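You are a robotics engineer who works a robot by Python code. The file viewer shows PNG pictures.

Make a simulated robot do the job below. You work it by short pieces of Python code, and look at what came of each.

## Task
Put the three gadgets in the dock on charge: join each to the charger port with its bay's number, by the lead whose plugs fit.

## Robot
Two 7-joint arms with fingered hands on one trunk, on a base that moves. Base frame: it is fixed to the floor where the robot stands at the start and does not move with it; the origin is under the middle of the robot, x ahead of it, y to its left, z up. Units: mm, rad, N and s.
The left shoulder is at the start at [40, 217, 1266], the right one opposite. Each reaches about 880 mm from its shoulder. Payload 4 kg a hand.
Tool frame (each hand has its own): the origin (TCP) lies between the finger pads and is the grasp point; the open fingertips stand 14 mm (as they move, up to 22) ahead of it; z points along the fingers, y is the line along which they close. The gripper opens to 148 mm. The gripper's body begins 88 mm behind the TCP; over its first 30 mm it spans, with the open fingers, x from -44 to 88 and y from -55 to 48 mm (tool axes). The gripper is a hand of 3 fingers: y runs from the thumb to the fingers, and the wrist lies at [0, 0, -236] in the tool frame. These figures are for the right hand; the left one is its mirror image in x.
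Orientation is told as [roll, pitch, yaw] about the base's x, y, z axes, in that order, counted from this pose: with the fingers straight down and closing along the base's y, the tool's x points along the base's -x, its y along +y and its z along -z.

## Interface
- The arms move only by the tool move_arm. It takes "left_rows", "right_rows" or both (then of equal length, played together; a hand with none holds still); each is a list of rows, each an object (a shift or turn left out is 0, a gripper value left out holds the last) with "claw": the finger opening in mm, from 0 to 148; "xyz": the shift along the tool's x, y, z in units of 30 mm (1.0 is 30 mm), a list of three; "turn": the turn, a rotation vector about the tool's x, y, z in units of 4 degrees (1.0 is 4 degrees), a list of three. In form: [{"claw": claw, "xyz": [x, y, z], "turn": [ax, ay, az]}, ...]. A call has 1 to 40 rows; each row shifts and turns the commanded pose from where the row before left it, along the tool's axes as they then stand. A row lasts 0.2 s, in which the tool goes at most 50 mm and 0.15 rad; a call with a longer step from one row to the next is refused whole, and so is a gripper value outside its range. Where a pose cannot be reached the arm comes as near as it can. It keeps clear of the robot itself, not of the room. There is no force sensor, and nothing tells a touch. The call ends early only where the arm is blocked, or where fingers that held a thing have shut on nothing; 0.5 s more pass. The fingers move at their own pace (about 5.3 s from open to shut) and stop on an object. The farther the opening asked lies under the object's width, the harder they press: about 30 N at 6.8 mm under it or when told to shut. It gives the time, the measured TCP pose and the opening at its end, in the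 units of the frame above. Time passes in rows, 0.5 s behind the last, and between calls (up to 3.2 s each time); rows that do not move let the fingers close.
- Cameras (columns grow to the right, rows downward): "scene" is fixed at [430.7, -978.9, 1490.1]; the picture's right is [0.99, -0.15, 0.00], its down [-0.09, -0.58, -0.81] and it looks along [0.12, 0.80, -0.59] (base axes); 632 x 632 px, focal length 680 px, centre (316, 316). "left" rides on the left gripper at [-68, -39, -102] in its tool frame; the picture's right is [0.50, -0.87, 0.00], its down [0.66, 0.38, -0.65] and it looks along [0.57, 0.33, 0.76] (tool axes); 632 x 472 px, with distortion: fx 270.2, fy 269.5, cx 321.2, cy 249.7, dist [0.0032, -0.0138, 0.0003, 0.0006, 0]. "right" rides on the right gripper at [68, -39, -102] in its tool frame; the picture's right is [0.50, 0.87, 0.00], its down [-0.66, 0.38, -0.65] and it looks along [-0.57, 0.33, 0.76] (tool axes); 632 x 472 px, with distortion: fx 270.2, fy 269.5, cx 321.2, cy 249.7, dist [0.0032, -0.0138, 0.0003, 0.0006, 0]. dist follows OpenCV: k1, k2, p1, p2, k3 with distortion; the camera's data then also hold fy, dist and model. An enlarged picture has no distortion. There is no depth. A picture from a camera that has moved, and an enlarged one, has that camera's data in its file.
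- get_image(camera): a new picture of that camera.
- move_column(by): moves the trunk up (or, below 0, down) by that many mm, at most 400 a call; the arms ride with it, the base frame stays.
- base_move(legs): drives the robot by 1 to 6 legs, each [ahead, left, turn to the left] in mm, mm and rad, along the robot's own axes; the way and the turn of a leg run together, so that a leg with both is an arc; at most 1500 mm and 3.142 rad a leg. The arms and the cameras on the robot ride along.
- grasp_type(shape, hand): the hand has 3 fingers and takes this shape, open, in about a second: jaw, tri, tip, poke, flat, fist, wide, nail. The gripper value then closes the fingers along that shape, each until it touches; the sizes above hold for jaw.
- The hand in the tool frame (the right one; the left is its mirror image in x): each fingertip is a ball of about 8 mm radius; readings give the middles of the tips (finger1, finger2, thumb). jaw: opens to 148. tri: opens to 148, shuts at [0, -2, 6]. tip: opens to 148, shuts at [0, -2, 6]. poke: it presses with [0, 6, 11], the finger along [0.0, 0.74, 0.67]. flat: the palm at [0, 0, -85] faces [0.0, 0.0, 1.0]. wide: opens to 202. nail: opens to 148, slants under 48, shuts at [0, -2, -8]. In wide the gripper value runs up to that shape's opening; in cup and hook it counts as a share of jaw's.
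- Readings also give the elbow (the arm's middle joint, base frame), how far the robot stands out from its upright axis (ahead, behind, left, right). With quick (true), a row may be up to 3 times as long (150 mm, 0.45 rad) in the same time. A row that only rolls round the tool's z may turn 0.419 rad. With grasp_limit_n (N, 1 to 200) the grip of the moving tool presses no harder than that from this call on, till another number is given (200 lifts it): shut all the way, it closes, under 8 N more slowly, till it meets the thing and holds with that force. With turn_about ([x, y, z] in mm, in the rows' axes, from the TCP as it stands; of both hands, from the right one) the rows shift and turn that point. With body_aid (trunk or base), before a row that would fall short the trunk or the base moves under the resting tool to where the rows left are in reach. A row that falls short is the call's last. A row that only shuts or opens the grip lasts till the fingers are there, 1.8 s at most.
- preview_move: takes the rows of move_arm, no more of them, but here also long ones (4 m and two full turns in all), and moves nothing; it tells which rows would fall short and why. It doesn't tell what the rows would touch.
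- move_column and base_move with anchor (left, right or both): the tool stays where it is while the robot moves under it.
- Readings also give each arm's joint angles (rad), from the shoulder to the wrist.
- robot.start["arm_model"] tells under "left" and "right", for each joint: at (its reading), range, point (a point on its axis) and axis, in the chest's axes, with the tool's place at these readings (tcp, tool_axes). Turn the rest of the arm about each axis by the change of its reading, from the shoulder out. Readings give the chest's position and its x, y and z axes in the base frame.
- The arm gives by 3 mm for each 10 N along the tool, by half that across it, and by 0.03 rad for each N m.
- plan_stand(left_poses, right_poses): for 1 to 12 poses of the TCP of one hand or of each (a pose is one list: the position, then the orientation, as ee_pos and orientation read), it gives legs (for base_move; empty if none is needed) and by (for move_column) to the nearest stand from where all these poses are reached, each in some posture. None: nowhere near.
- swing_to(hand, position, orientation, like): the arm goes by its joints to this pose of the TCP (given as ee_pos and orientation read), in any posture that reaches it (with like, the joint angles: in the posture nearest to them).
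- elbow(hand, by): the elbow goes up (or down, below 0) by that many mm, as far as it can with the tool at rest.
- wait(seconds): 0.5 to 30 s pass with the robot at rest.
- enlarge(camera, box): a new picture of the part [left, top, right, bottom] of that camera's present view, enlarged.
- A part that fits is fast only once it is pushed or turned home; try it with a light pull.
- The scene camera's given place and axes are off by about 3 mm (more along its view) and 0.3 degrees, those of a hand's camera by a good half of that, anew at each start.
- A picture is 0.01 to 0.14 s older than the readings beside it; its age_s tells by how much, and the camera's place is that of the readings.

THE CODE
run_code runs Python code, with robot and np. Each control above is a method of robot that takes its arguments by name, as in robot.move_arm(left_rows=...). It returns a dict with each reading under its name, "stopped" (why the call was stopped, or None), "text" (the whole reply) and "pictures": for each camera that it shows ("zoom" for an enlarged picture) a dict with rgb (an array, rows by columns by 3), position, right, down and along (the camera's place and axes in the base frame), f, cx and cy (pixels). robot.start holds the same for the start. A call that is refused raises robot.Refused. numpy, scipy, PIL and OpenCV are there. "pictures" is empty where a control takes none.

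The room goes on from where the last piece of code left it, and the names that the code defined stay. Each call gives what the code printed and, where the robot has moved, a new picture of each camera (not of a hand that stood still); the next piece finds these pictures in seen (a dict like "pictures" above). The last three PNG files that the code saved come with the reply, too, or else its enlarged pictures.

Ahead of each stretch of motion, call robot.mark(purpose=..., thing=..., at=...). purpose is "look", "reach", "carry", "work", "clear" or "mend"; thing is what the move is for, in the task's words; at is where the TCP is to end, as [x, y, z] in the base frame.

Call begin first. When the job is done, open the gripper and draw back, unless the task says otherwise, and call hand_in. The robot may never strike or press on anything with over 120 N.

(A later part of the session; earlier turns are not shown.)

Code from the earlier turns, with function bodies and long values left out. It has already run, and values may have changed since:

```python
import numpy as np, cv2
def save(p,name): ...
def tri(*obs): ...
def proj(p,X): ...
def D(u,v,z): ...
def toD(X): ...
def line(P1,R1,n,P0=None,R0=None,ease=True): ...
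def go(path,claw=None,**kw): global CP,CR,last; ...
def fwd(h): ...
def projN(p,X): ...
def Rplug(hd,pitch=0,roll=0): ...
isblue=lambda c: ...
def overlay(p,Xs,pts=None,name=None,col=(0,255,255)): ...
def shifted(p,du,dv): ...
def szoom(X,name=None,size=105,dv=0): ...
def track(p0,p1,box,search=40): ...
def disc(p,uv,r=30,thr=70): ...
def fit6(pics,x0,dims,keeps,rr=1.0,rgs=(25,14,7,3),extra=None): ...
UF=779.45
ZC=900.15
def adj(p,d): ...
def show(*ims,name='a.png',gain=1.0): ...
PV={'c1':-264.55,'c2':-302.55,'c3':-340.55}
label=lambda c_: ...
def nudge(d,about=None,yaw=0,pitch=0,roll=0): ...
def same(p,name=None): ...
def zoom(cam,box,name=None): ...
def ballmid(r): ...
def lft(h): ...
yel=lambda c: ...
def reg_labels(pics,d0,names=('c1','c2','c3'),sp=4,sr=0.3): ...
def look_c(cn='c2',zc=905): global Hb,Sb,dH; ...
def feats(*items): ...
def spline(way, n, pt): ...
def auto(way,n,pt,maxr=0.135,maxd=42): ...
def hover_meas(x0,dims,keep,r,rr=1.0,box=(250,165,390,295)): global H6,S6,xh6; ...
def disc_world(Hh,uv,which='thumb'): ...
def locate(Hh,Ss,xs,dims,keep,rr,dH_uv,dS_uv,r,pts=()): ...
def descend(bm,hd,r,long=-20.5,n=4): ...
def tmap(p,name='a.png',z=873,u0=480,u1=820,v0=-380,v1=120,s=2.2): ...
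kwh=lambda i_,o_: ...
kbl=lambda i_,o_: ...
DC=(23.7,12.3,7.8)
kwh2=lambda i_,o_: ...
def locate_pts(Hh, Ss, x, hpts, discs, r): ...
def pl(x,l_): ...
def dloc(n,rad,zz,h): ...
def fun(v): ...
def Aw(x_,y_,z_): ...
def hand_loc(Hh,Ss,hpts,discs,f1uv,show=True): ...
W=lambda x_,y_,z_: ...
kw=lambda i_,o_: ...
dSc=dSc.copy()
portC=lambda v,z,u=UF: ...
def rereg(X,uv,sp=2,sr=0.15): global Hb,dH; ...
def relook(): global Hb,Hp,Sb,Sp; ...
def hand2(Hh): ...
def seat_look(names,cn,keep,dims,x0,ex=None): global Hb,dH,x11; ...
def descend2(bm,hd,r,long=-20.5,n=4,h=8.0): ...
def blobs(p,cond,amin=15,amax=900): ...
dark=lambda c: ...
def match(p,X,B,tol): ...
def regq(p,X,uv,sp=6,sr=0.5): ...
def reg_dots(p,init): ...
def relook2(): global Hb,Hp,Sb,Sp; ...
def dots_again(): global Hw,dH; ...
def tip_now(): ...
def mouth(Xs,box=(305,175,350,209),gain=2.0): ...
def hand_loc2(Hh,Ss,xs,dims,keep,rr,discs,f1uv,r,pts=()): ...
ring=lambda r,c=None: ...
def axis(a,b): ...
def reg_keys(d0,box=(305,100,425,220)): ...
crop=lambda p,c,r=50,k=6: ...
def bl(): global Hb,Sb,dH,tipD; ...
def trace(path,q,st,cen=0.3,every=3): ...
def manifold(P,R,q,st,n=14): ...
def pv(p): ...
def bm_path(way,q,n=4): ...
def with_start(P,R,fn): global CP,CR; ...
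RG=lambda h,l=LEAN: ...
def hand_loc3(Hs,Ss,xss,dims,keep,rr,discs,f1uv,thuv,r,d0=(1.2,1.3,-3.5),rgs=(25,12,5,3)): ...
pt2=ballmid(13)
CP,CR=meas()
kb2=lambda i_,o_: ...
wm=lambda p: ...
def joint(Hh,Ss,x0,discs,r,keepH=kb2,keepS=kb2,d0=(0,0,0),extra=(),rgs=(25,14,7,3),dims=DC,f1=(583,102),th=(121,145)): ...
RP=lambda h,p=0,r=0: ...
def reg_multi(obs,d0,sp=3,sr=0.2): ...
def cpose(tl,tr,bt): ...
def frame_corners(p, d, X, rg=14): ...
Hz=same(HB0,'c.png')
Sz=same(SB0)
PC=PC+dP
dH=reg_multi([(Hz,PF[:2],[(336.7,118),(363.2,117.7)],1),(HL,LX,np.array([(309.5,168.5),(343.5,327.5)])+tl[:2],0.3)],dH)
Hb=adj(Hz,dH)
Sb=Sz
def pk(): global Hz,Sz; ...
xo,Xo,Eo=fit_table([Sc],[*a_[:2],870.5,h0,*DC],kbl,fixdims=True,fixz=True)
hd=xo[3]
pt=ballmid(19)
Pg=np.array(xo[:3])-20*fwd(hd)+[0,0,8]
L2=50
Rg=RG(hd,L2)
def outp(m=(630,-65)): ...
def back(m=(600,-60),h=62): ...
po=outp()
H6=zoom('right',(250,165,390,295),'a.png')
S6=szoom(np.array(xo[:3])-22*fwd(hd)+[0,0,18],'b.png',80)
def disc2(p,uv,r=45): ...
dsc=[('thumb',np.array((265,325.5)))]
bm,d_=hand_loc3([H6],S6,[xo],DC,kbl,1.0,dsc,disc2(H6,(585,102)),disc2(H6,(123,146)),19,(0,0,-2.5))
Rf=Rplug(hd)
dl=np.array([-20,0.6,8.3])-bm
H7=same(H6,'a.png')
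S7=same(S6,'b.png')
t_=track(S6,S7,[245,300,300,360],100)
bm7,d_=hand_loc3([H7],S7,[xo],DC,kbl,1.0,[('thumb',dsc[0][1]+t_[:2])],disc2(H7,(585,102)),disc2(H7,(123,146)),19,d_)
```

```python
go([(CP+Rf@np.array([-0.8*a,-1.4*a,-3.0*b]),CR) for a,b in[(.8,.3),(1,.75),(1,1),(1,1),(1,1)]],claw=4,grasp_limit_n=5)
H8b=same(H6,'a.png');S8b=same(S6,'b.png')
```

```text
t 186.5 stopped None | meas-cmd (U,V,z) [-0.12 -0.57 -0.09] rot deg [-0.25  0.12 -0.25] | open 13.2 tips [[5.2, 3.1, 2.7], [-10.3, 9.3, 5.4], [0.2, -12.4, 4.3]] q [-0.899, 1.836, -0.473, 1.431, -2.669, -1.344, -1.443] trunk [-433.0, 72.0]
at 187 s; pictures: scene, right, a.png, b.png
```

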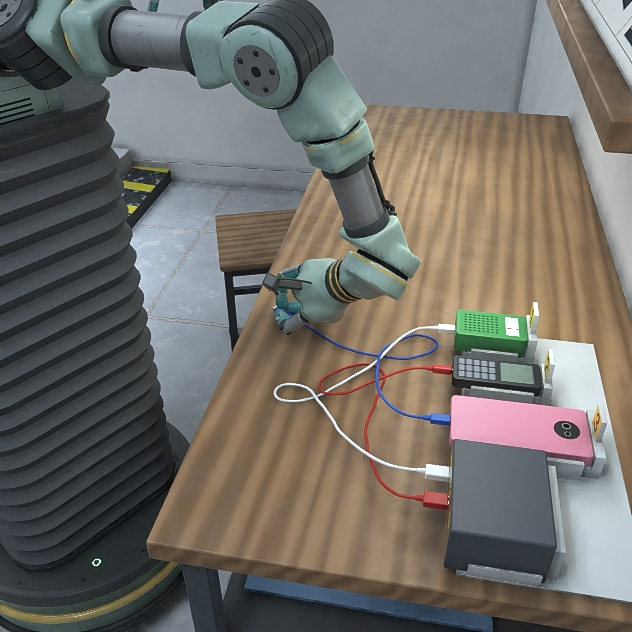

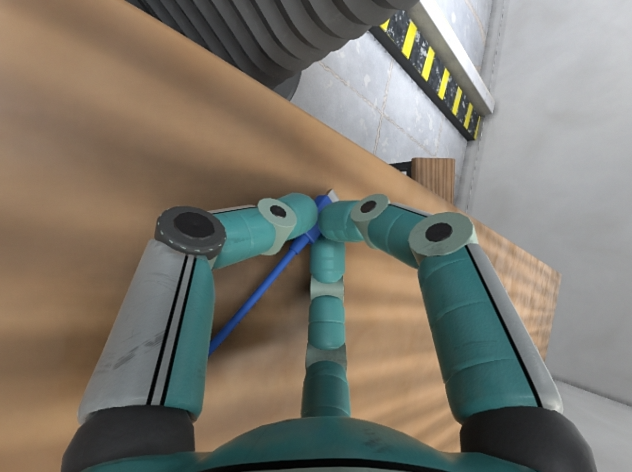

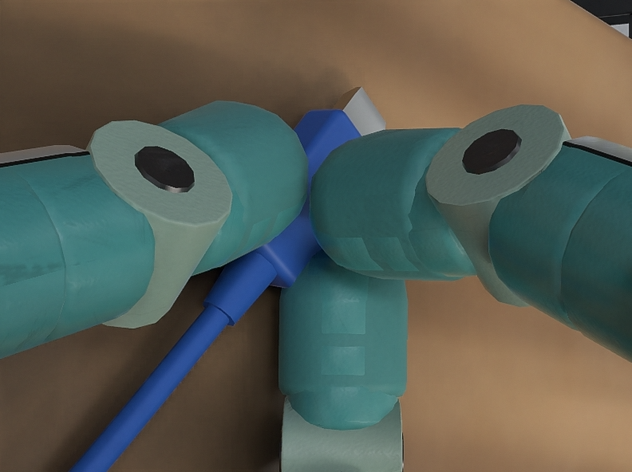

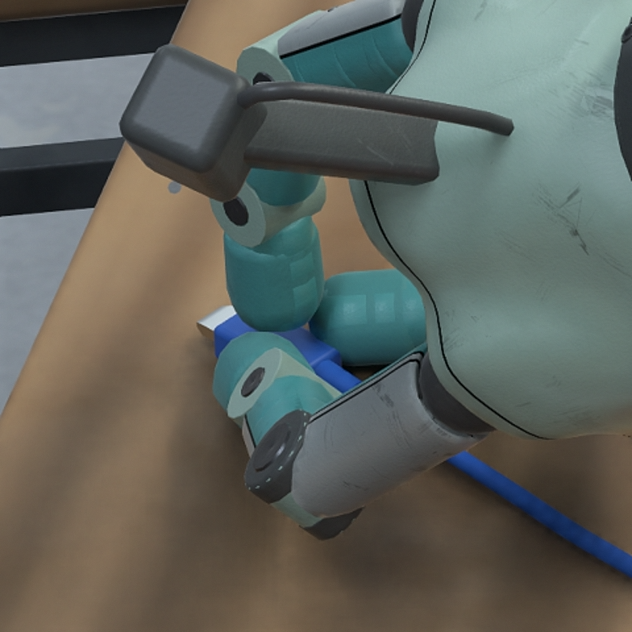

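```python
C3=D(UF,PV['c3'],ZC)
robot.mark(purpose='carry',thing='blue lead, small plug to charger port 3',at=(C3+D(-32,0,9)).tolist())
go([(CP+D(0,0,2.5),CR),(CP+D(0.5,-0.5,8),CR),(CP+D(2,-2,15),CR)])
H9=same(H6,'a.png');S9=same(S6,'b.png');print(track(H8b,H9,[200,275,250,335],25),track(H8b,H9,[300,100,350,135],25))
```

```text
t 187.7 stopped None | meas-cmd (U,V,z) [ 0.17 -2.44  2.01] rot deg [-0.09 -0.09 -0.19] | open 13.2 tips [[8.1, 4.6, 3.8], [-12.7, 7.3, 6.4], [0.9, -13.9, 4.7]] q [-0.824, 1.874, -0.572, 1.454, -2.621, -1.363, -1.464] trunk [-433.0, 72.0]
[-15.82  -7.52   0.92] [-6.37  3.17  0.77]
at 188 s; pictures: scene, right, a.png, b.png
```

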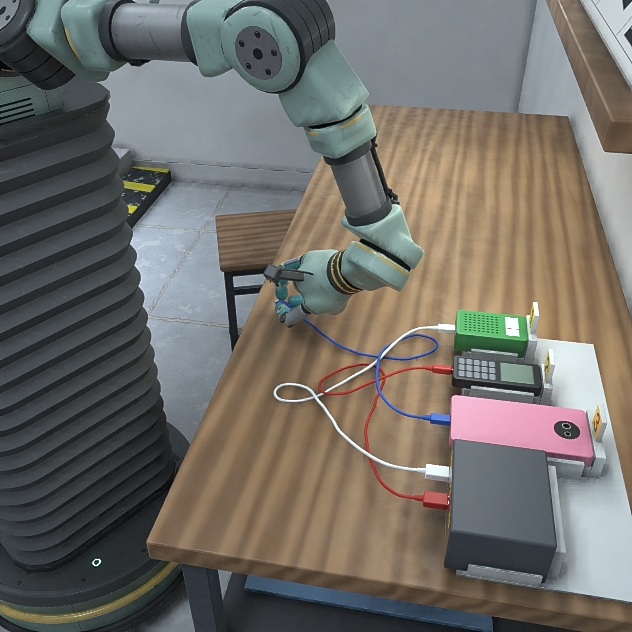

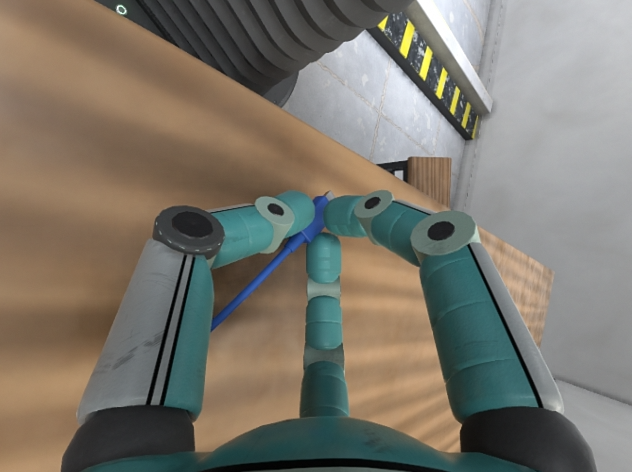

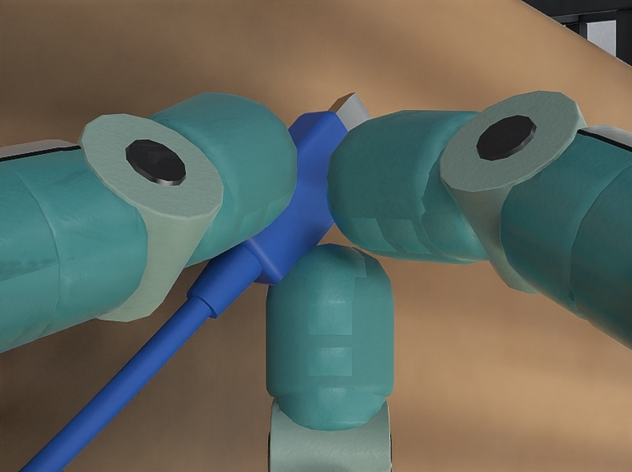

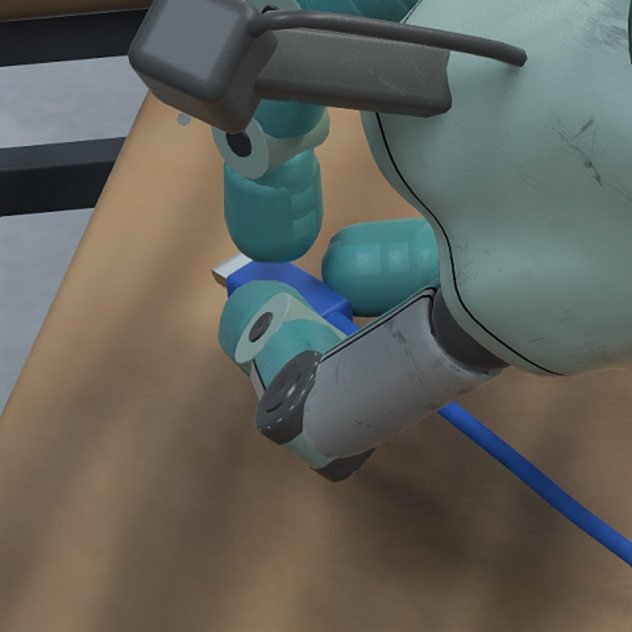

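```python
P0=CP+CR@pt2;print(toD(P0))
pb=auto([(0.15,P0+D(12,-18,20),RG(hd-17,L2)),(0.42,D(580,-80,922),RG(62,L2)),(0.7,D(645,-255,925),RG(10,L2)),(0.88,D(710,-340,918),RG(-16,L2)),(1,D(740,-343,906),RG(-20,L2))],34,pt2)
print(len(pb),pv(pb+[(pb[-1][0]+D(28,0,0),pb[-1][1])]));assert 'every row' in pv(pb)
k=16;go(pb[:k]);H9b=same(H6,'a.png');print(track(H9,H9b,[185,270,235,325],25),track(H9,H9b,[295,100,340,135],25))
```

```text
[527.76  35.86 892.16]
34 every row is in reach
t 191.9 stopped None | meas-cmd (U,V,z) [ 1.14 -0.83 -0.66] rot deg [ 0.15  0.04 -0.02] | open 13.2 tips [[8.1, 4.6, 3.8], [-13.0, 7.0, 5.8], [0.9, -13.9, 4.7]] q [-0.335, 1.817, -1.705, 1.613, -1.332, -1.653, -1.504] trunk [-433.0, 72.0]
[-0.33  0.96  0.62] [-1.36 -1.34  0.9 ]
at 192 s; pictures: scene, right, a.png
```

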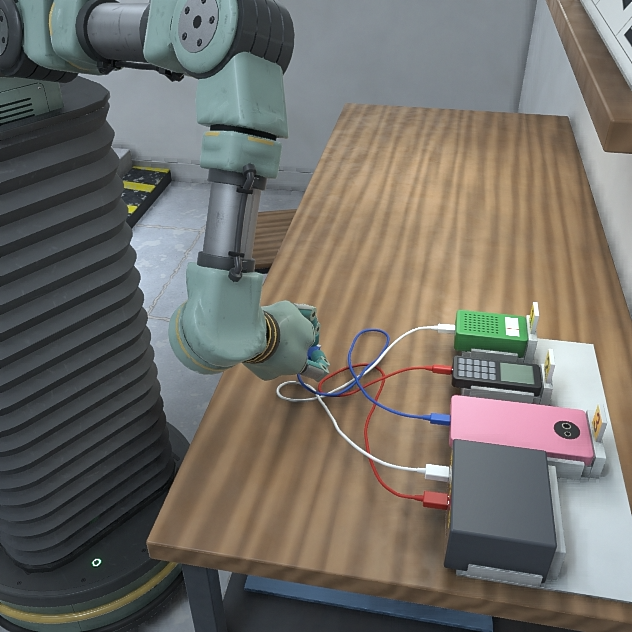

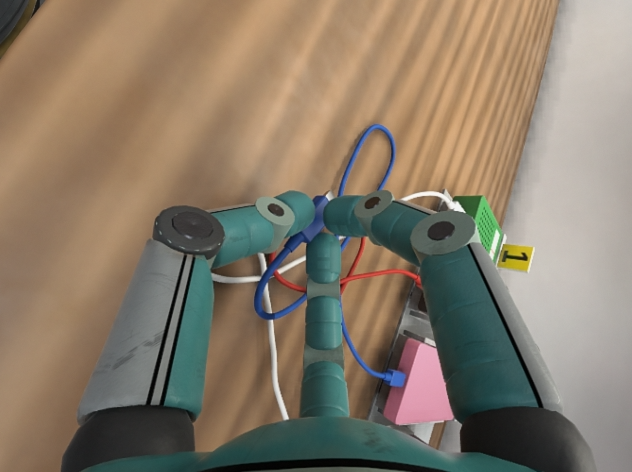

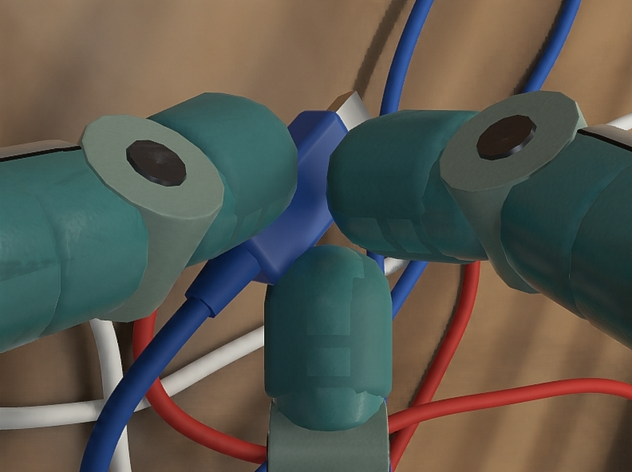

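```python
go(pb[k:]);Hw=look_c('c3',905);save(Hw,'c.png')
```

```text
t 196.0 stopped None | meas-cmd (U,V,z) [-0.72  0.48  0.46] rot deg [-0.29  0.23 -0.19] | open 13.3 tips [[8.1, 4.6, 3.8], [-13.8, 7.4, 6.4], [0.9, -13.9, 4.7]] q [-0.234, 1.674, -1.906, 1.278, -0.667, -1.159, -0.929] trunk [-433.0, 72.0]
labels [0, 51, 40] rms 0.24 [ 2.24 -2.29 -5.47] [-0.13 -0.44  0.32]
at 196 s; pictures: scene, right, a.png, b.png, c.png
```

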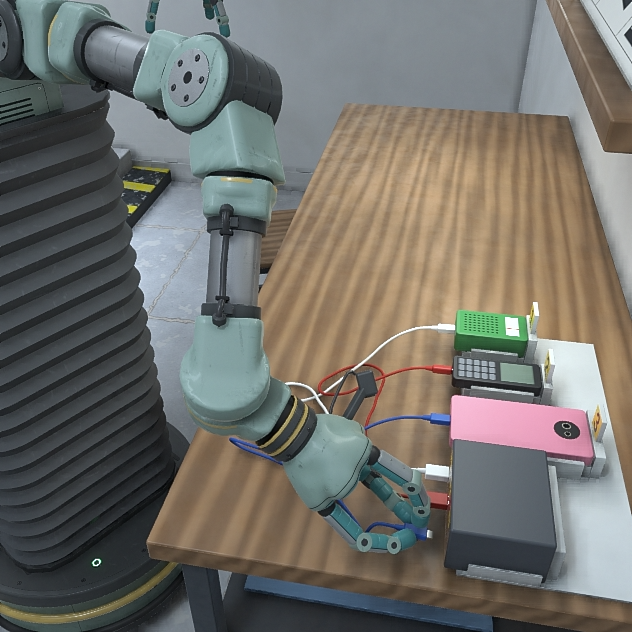

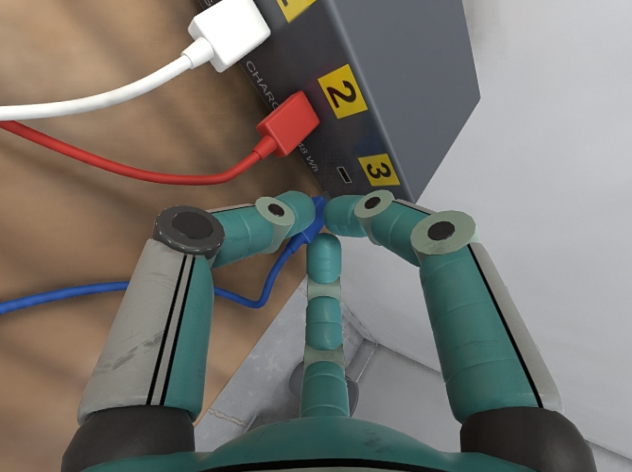

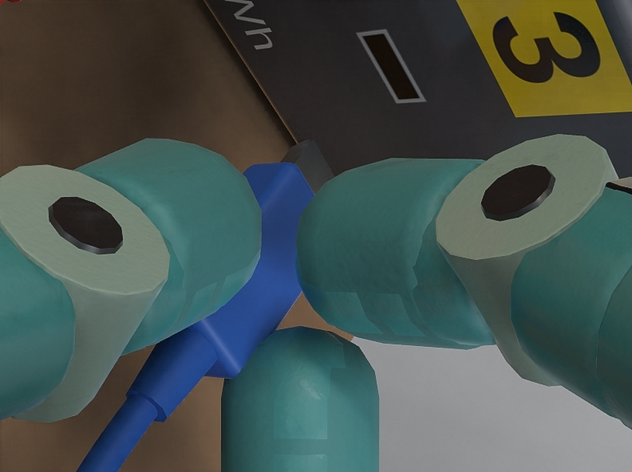

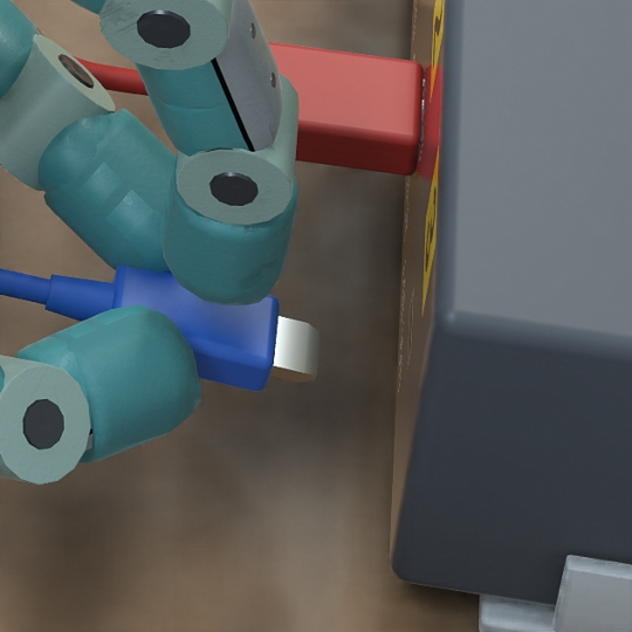

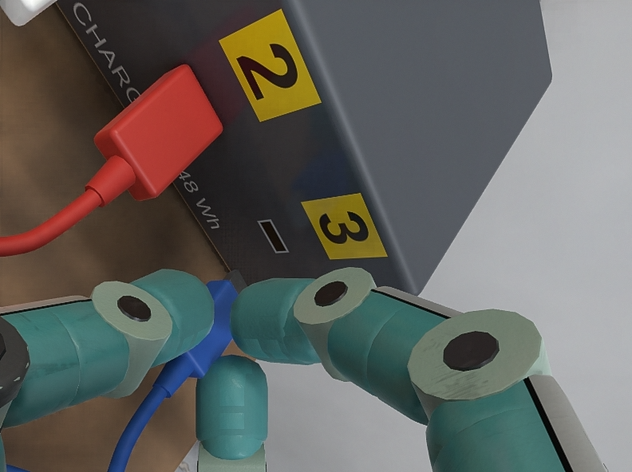

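```python
CF=np.array(portC(PV['c3'],ZC));print(projN(Hb,CF),projN(Sb,CF),projN(Sb,np.array(label('c3'))))
show(crop(Hb,(390,65),50,6),crop(Hb,(305,170),50,6),name='a.png',gain=2.4);show(crop(Sb,(285,345),50,6),crop(Sb,(85,290),50,6),name='b.png',gain=1.1);show(crop(Sb,(150,405),50,6),crop(Sb,(410,320),50,6),name='c.png',gain=1.9)
```

```text
[[356.04  31.25]
 [385.5   27.33]
 [426.22 100.38]
 [397.02 102.42]] [[412.85 305.99]
 [416.63 285.43]
 [414.42 347.29]
 [410.61 367.85]] [[426.74 215.32]
 [440.16 142.01]
 [436.99 241.39]
 [423.35 314.74]]
at 196 s; pictures: a.png, b.png, c.png
```

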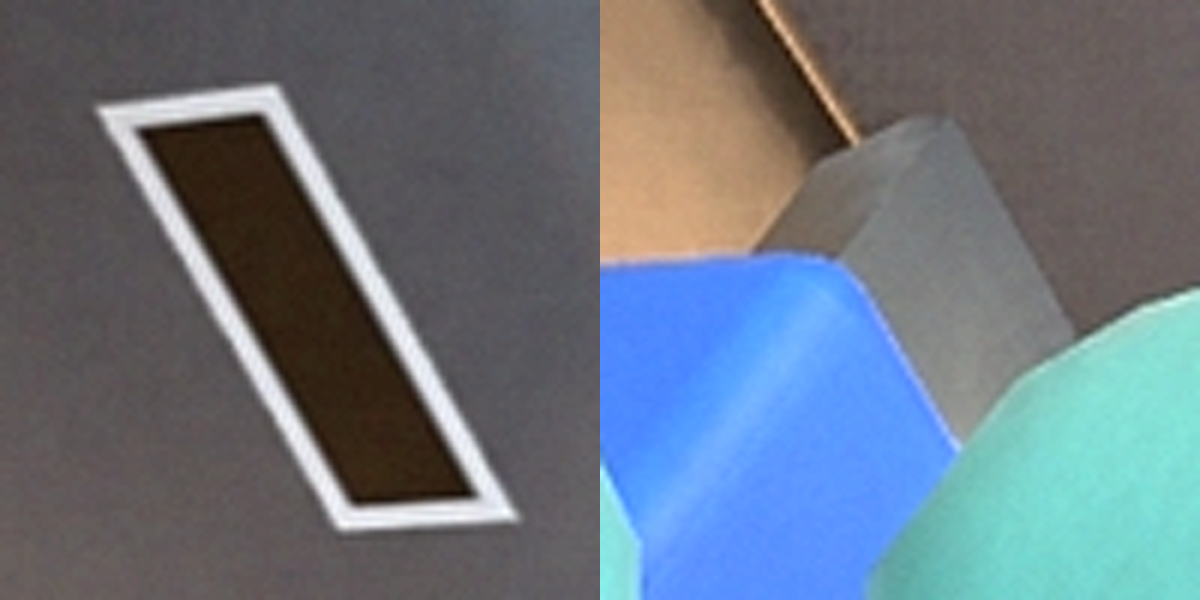

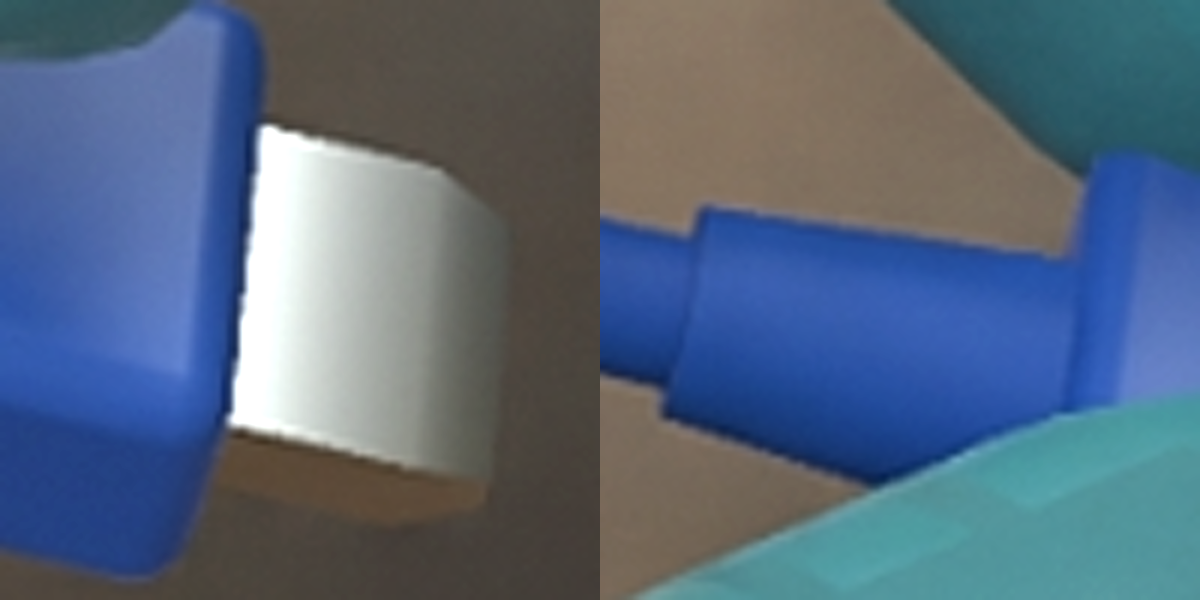

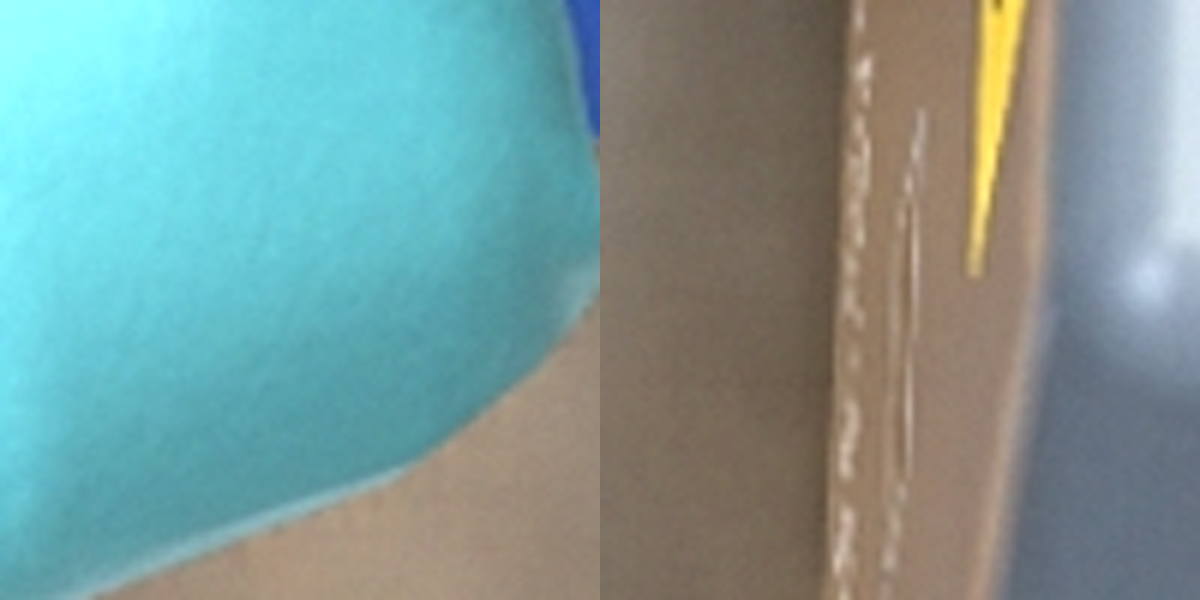

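```python
T=tri((Hb,proj(Hb,C3)+[0.2,1.4]),(Sb,proj(Sb,C3)+[-2.8,2.2]));print(toD(T[0]),T[1]);PCp=PC.copy();PC=T[0];CF=CF+(PC-C3)
kb3=lambda i_,o_:isblue(i_)&~isblue(o_)&(o_[:,0]>o_[:,1]+4)
def cfit(tlH,tlS,trS,bH,bS,x0=None):
    l_,b_=feats(('tipL',tlH,tlS),('boot',bH,bS))
    x,X,E=fit6([Hb,Sb],[*D(*l_)-D(6.3,3.6,0),-19,0,0],DC,[kb3,kb3],rgs=(6,3),extra=[(Hb,tlH,(6.3,3.6,0.4)),(Sb,tlS,(6.3,3.6,0.4)),(Sb,trS,(6.3,-3.6,0.4)),(Hb,bH,(-33.4,0,0)),(Sb,bS,(-33.4,0,0))])
    show(overlay(Hb,[X],E[0]),overlay(Sb,[X],E[1]),name='c.png',gain=1.3);tip=x[:3]+Rplug(*x[3:])@np.array([6.3,0,0]);print('tip-port',toD(tip-PC),'yaw',x[3]+19,'pitch',x[4],'roll',x[5]);return x,tip
x9,tip=cfit((313,140),(319.7,331.7),(316.7,375.3),(145,410),(48.8,291.8))
HB0,SB0=Hb,Sb
P_,R_=hand2(Hb);print('ballmid in plug',Rplug(*x9[3:]).T@(P_+R_@ballmid(14.5)-x9[:3]))
```

```text
[ 779.23 -340.8   900.05] [0.2, 0.2]
tipL [ 766.49 -340.85  896.18] [0.21, 0.21]
boot [ 726.86 -343.58  899.32] [0.16, 0.16]
[ 606.59 -572.96  895.97  -20.3    -5.59    5.67] [22, 20] [0.83, 1.79]
tip-port [-12.88  -3.6   -4.69] yaw -1.2965886433019165 pitch -5.593521888241894 roll 5.67468406098347
ballmid in plug [-18.91   1.27   4.56]
at 196 s; pictures: c.png
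```

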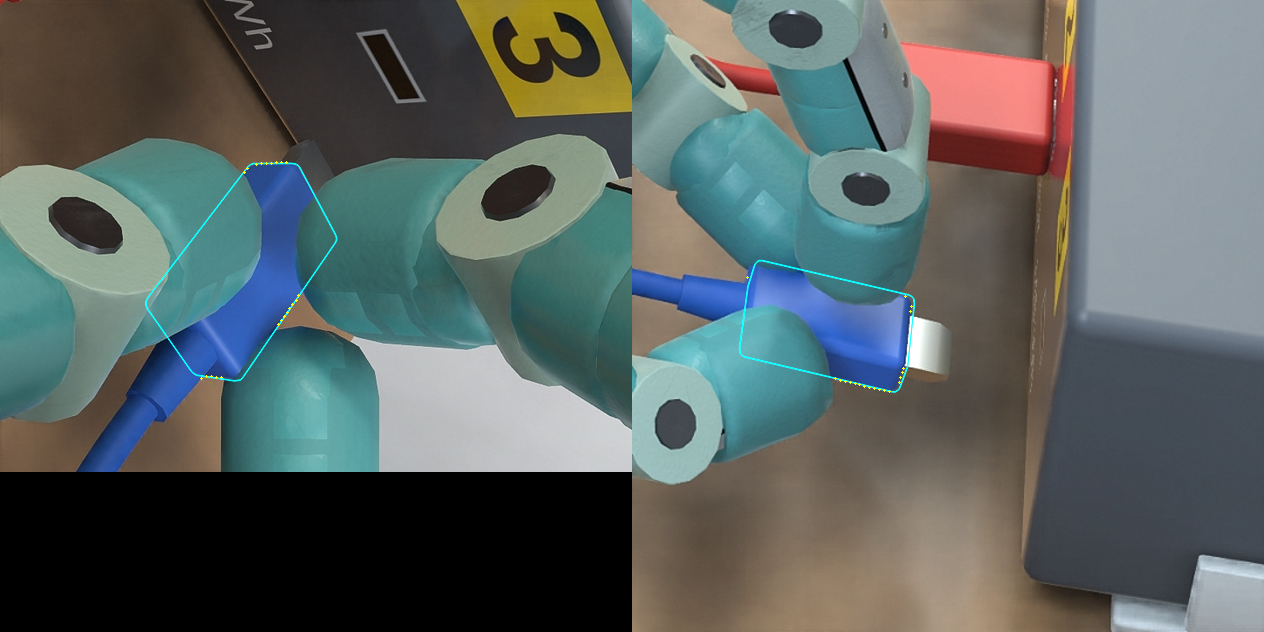

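```python
go(line(*nudge((9.8,3.6,4.6),tip,yaw=1.3,pitch=5.6,roll=-3),4))
def relook3():
    global Hb,Sb,dH
    Hw=zoom('right',[285,60,445,290]);dH=reg_labels([Hw],dH);Hb=adj(same(HB0,'a.png'),dH);Sb=adj(same(SB0,'b.png'),dSc)
relook3();print(projN(Hb,CF));print(track(HB0,Hb,[110,380,190,440],15),track(HB0,Hb,[245,150,305,190],15))
show(crop(Hb,(325,140),50,6)*2.2,crop(Sb,(360,325),50,6),crop(Sb,(140,300),50,6),name='c.png')
```

```text
t 197.3 stopped None | meas-cmd (U,V,z) [-0.43 -2.33 -1.93] rot deg [ 0.16  0.1  -0.12] | open 13.3 tips [[8.1, 4.6, 3.8], [-13.8, 7.4, 6.4], [0.9, -13.9, 4.7]] q [-0.216, 1.644, -1.897, 1.281, -0.524, -1.232, -1.045] trunk [-433.0, 72.0]
labels [0, 50, 23] rms 0.22 [ 2.77 -1.16 -5.8 ] [-0.15 -0.5   0.29]
[[296.28 113.43]
 [327.1  110.24]
 [366.23 180.59]
 [335.89 182.15]]
[0.33 0.3  0.99] [0.03 0.59 0.75]
at 197 s; pictures: scene, right, a.png, b.png, c.png
```

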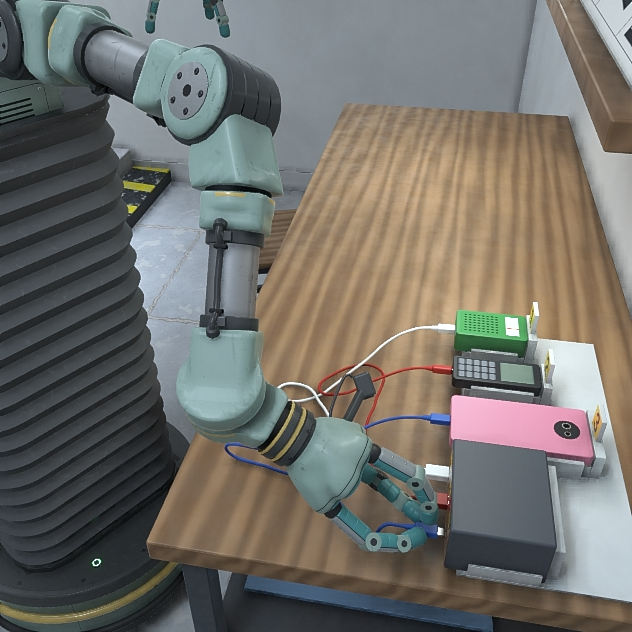

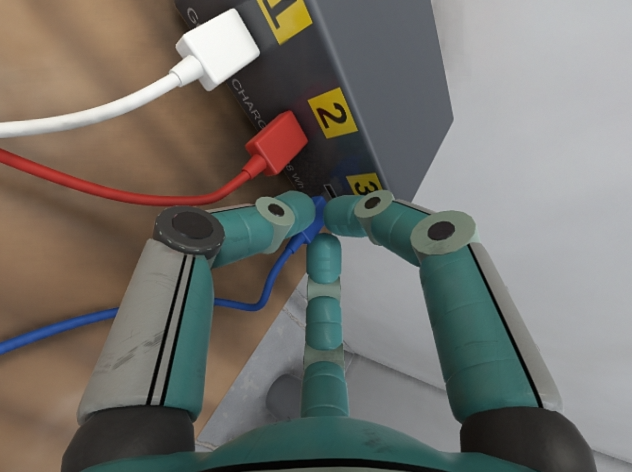

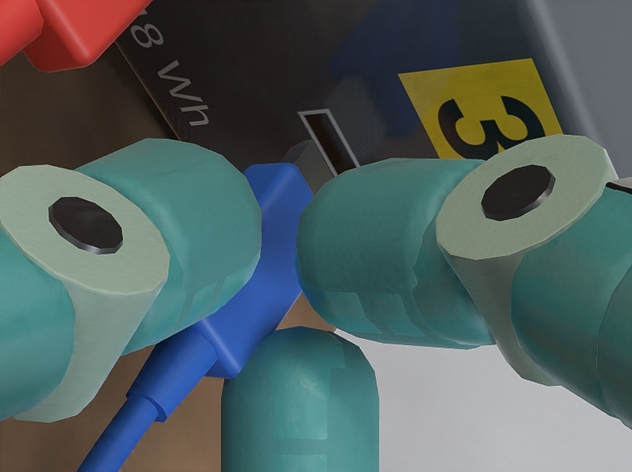

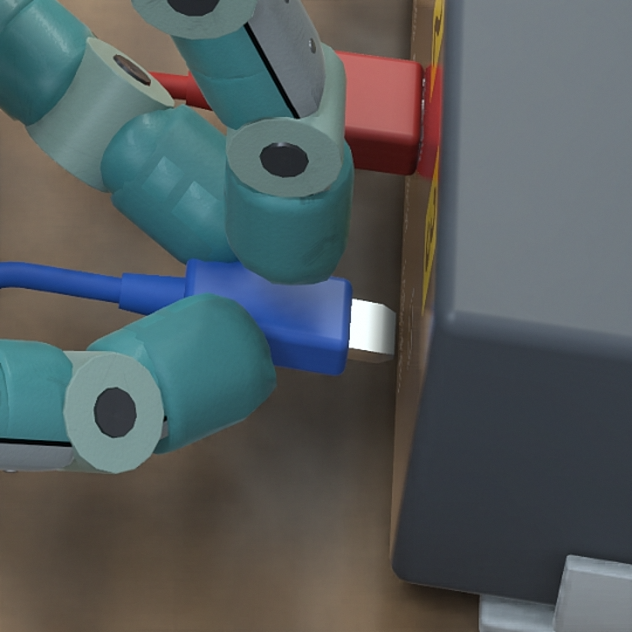

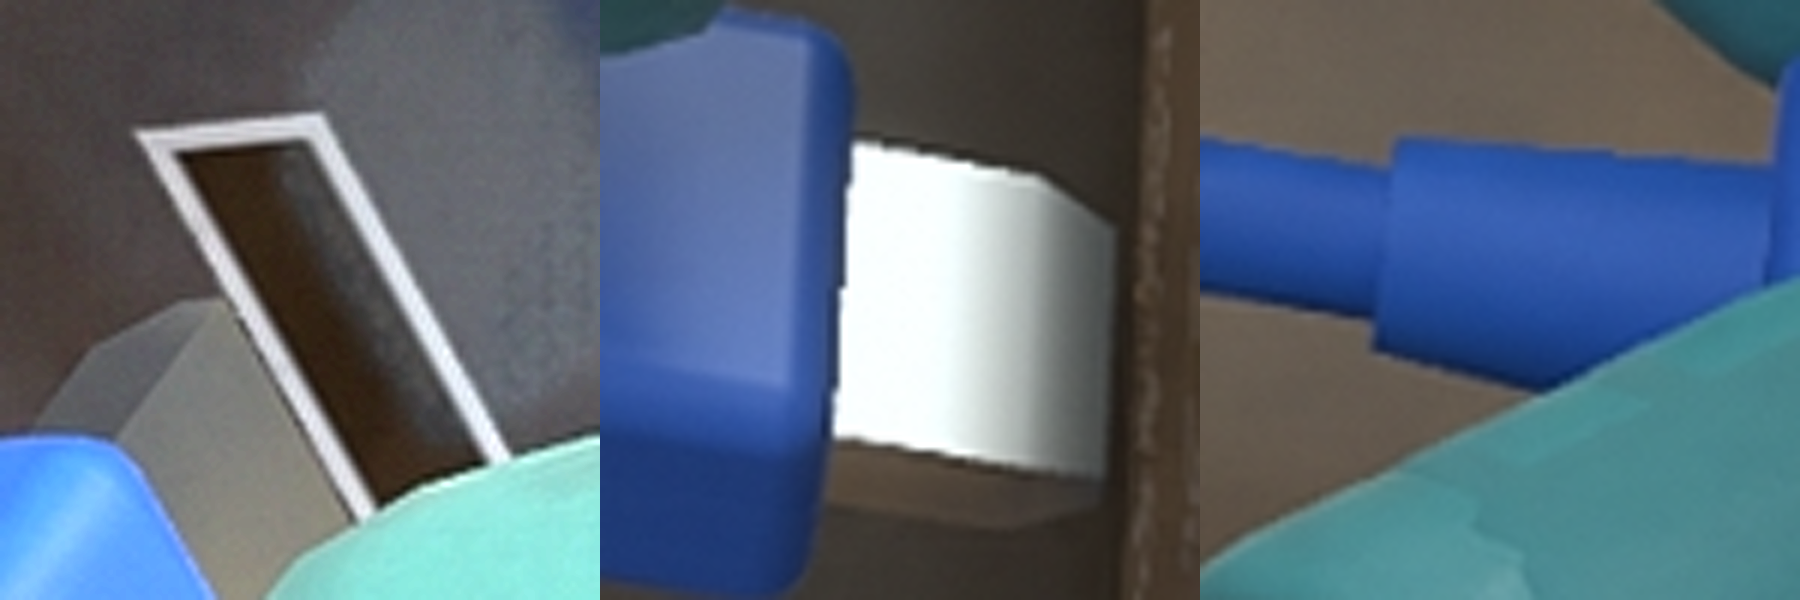

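```python
sS=proj(SB0,C3)+[-2.8,2.2]-proj(SB0,PC);print(sS)
Hb=shifted(Hb,1.3,-1.55);Sb=shifted(Sb,*sS);HB1,SB1=Hb,Sb
x9,tip=cfit((312.3,139.8),(396.2,313),(394.2,354.3),(145.3,410.3),(120.8,290.6));print(toD(PC))
```

```text
[-1.12  0.56]
tipL [ 777.13 -338.12  899.62] [0.07, 0.07]
boot [ 737.22 -341.38  899.31] [0.02, 0.02]
[ 617.41 -573.89  899.18  -19.42   -0.19    2.97] [18, 18] [0.87, 1.3]
tip-port [-2.32 -0.87 -0.89] yaw -0.4199510210879218 pitch -0.1947284016228791 roll 2.974171898771272
[ 779.23 -340.8   900.05]
at 197 s; pictures: c.png
```

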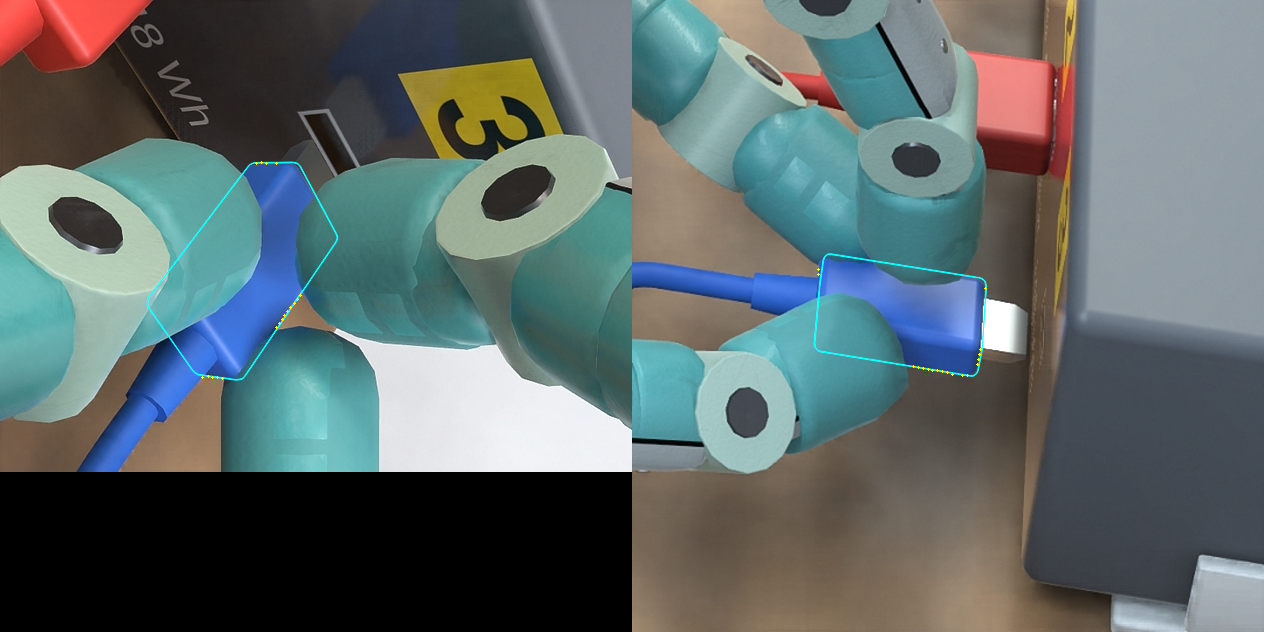

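```python
robot.mark(purpose='work',thing='blue lead, small plug into charger port 3',at=(CP+D(9,0.9,0.8)).tolist())
go([(CP+D(0.6,0.9,0.8),CR),(CP+D(2,0.9,0.8),CR),(CP+D(3.6,0.9,0.75),CR),(CP+D(5.2,0.9,0.6),CR)])
def pk3():
    global Hz,Sz
    Hz=same(HB0,'c.png');Sz=same(SB0);mouth(PC+D(-10,0,0),box=(305,178,350,212),gain=2.0)
    print('plug',track(SB1,Sz,[315,335,348,380],70),'boot',track(SB1,Sz,[100,265,150,305],70),'charger',track(SB1,Sz,[385,500,470,600],10),'in hand',track(HB1,Hz,[110,380,190,440],30),track(HB1,Hz,[250,155,305,185],25))
pk3()
```

```text
t 198.3 stopped None | meas-cmd (U,V,z) [-2.37 -0.73 -0.23] rot deg [ 0.16  0.1  -0.12] | open 13.4 tips [[8.1, 4.6, 3.8], [-13.8, 7.4, 6.4], [0.9, -13.9, 4.7]] q [-0.215, 1.648, -1.892, 1.274, -0.534, -1.22, -1.045] trunk [-433.0, 72.0]
plug [18.64 -9.43  0.99] boot [18.47 -9.39  0.99] charger [-0.02 -0.02  0.99] in hand [0.86 5.34 0.99] [-5.59  1.76  0.97]
at 198 s; pictures: scene, right, c.png, a.png, b.png
```

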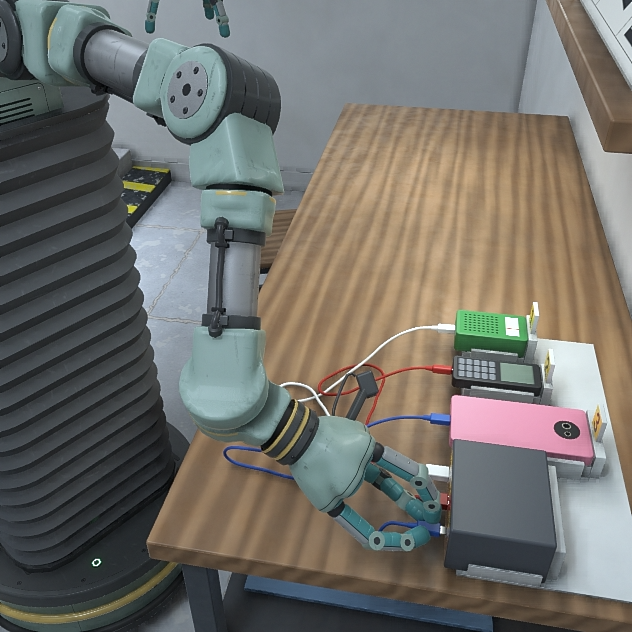

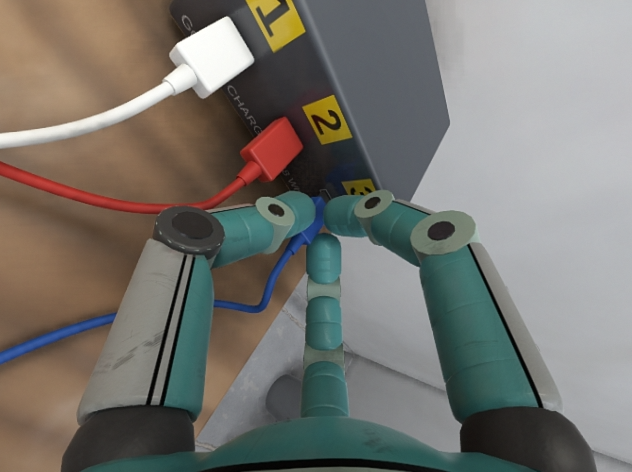

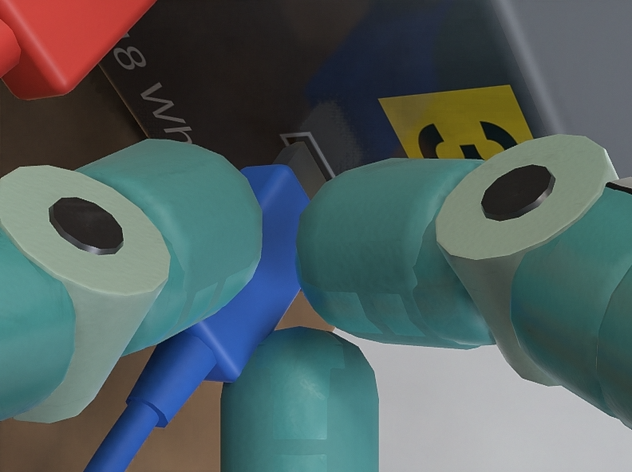

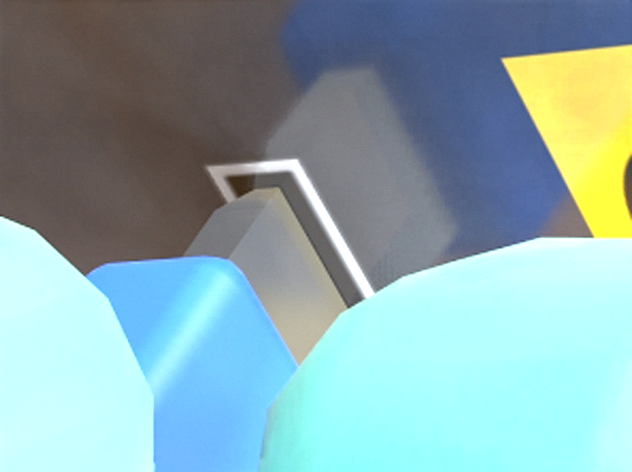

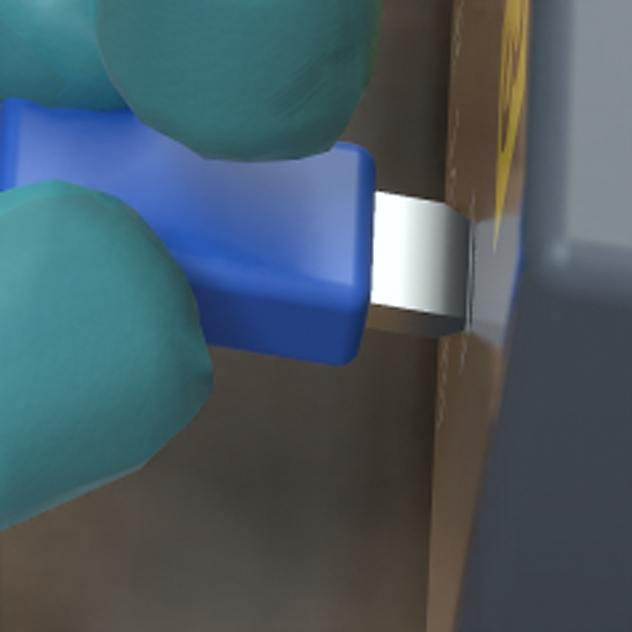

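```python
go([(CP+D(0.3,0,-0.1),CR),(CP+D(1.3,0,-0.3),CR),(CP+D(2.6,0,-0.5),CR),(CP+D(3.9,0,-0.6),CR)],claw=4,grasp_limit_n=7);pk3()
```

```text
t 199.4 stopped None | meas-cmd (U,V,z) [-4.18 -0.65  0.17] rot deg [ 0.16  0.1  -0.12] | open 13.1 tips [[3.5, 1.4, 0.9], [-12.2, 8.4, 5.0], [1.3, -11.9, 4.2]] q [-0.215, 1.646, -1.887, 1.262, -0.543, -1.204, -1.044] trunk [-433.0, 72.0]
plug [28.77 -8.22  0.99] boot [ 28.91 -11.34   0.98] charger [0.14 0.02 0.97] in hand [ 1.2  16.86  0.98] [-8.24 10.64  0.86]
at 199 s; pictures: scene, c.png, a.png, b.png
```

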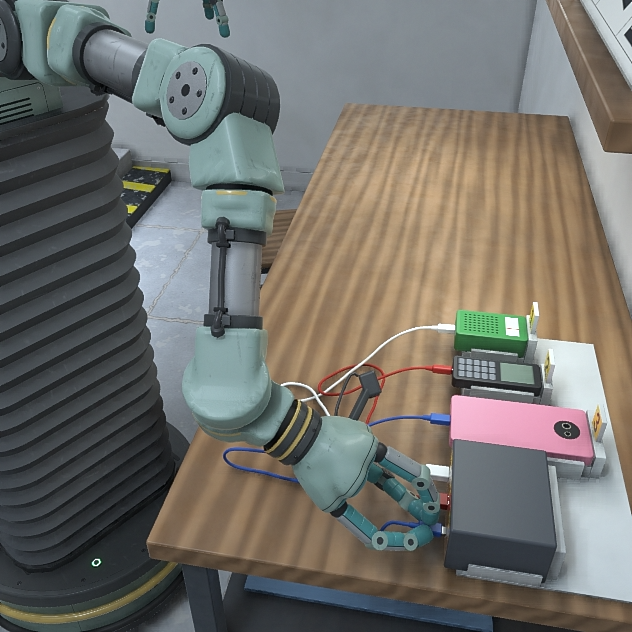

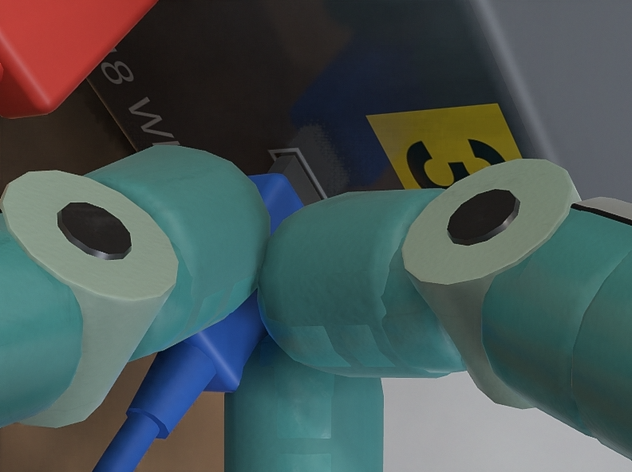

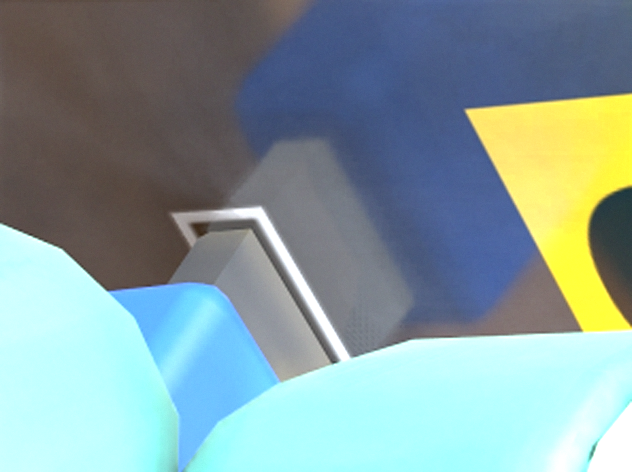

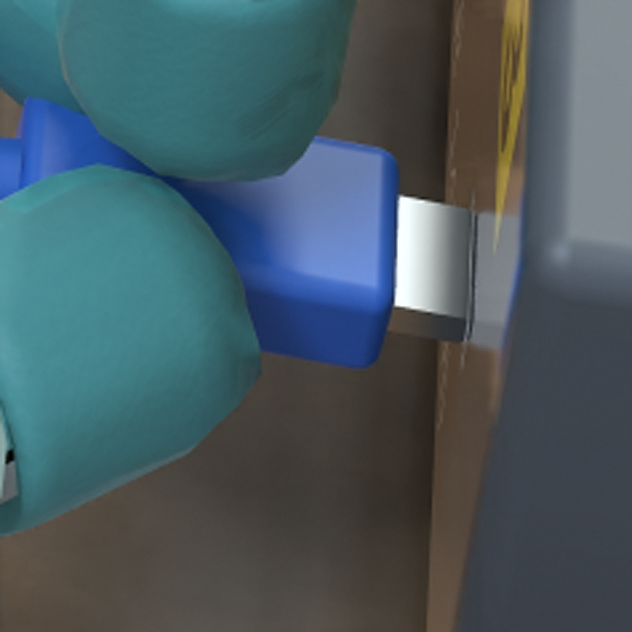

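```python
go(line(*nudge((6,0,-0.8)),5,ease=False));pk3()
```

```text
t 201.0 stopped None | meas-cmd (U,V,z) [-0.31 -1.06  1.87] rot deg [ 0.25  0.02 -0.06] | open 12.7 tips [[5.4, 3.6, 3.7], [-10.0, 5.9, 4.0], [0.3, -10.5, 3.1]] q [-0.211, 1.641, -1.878, 1.23, -0.56, -1.176, -1.04] trunk [-433.0, 72.0]
plug [-12.21  22.82   0.73] boot [25.55 11.04  0.87] charger [0.22 0.06 0.91] in hand [11.74 -9.31  0.54] [ -4.78 -15.55   0.42]
at 201 s; pictures: scene, right, c.png, a.png, b.png
```

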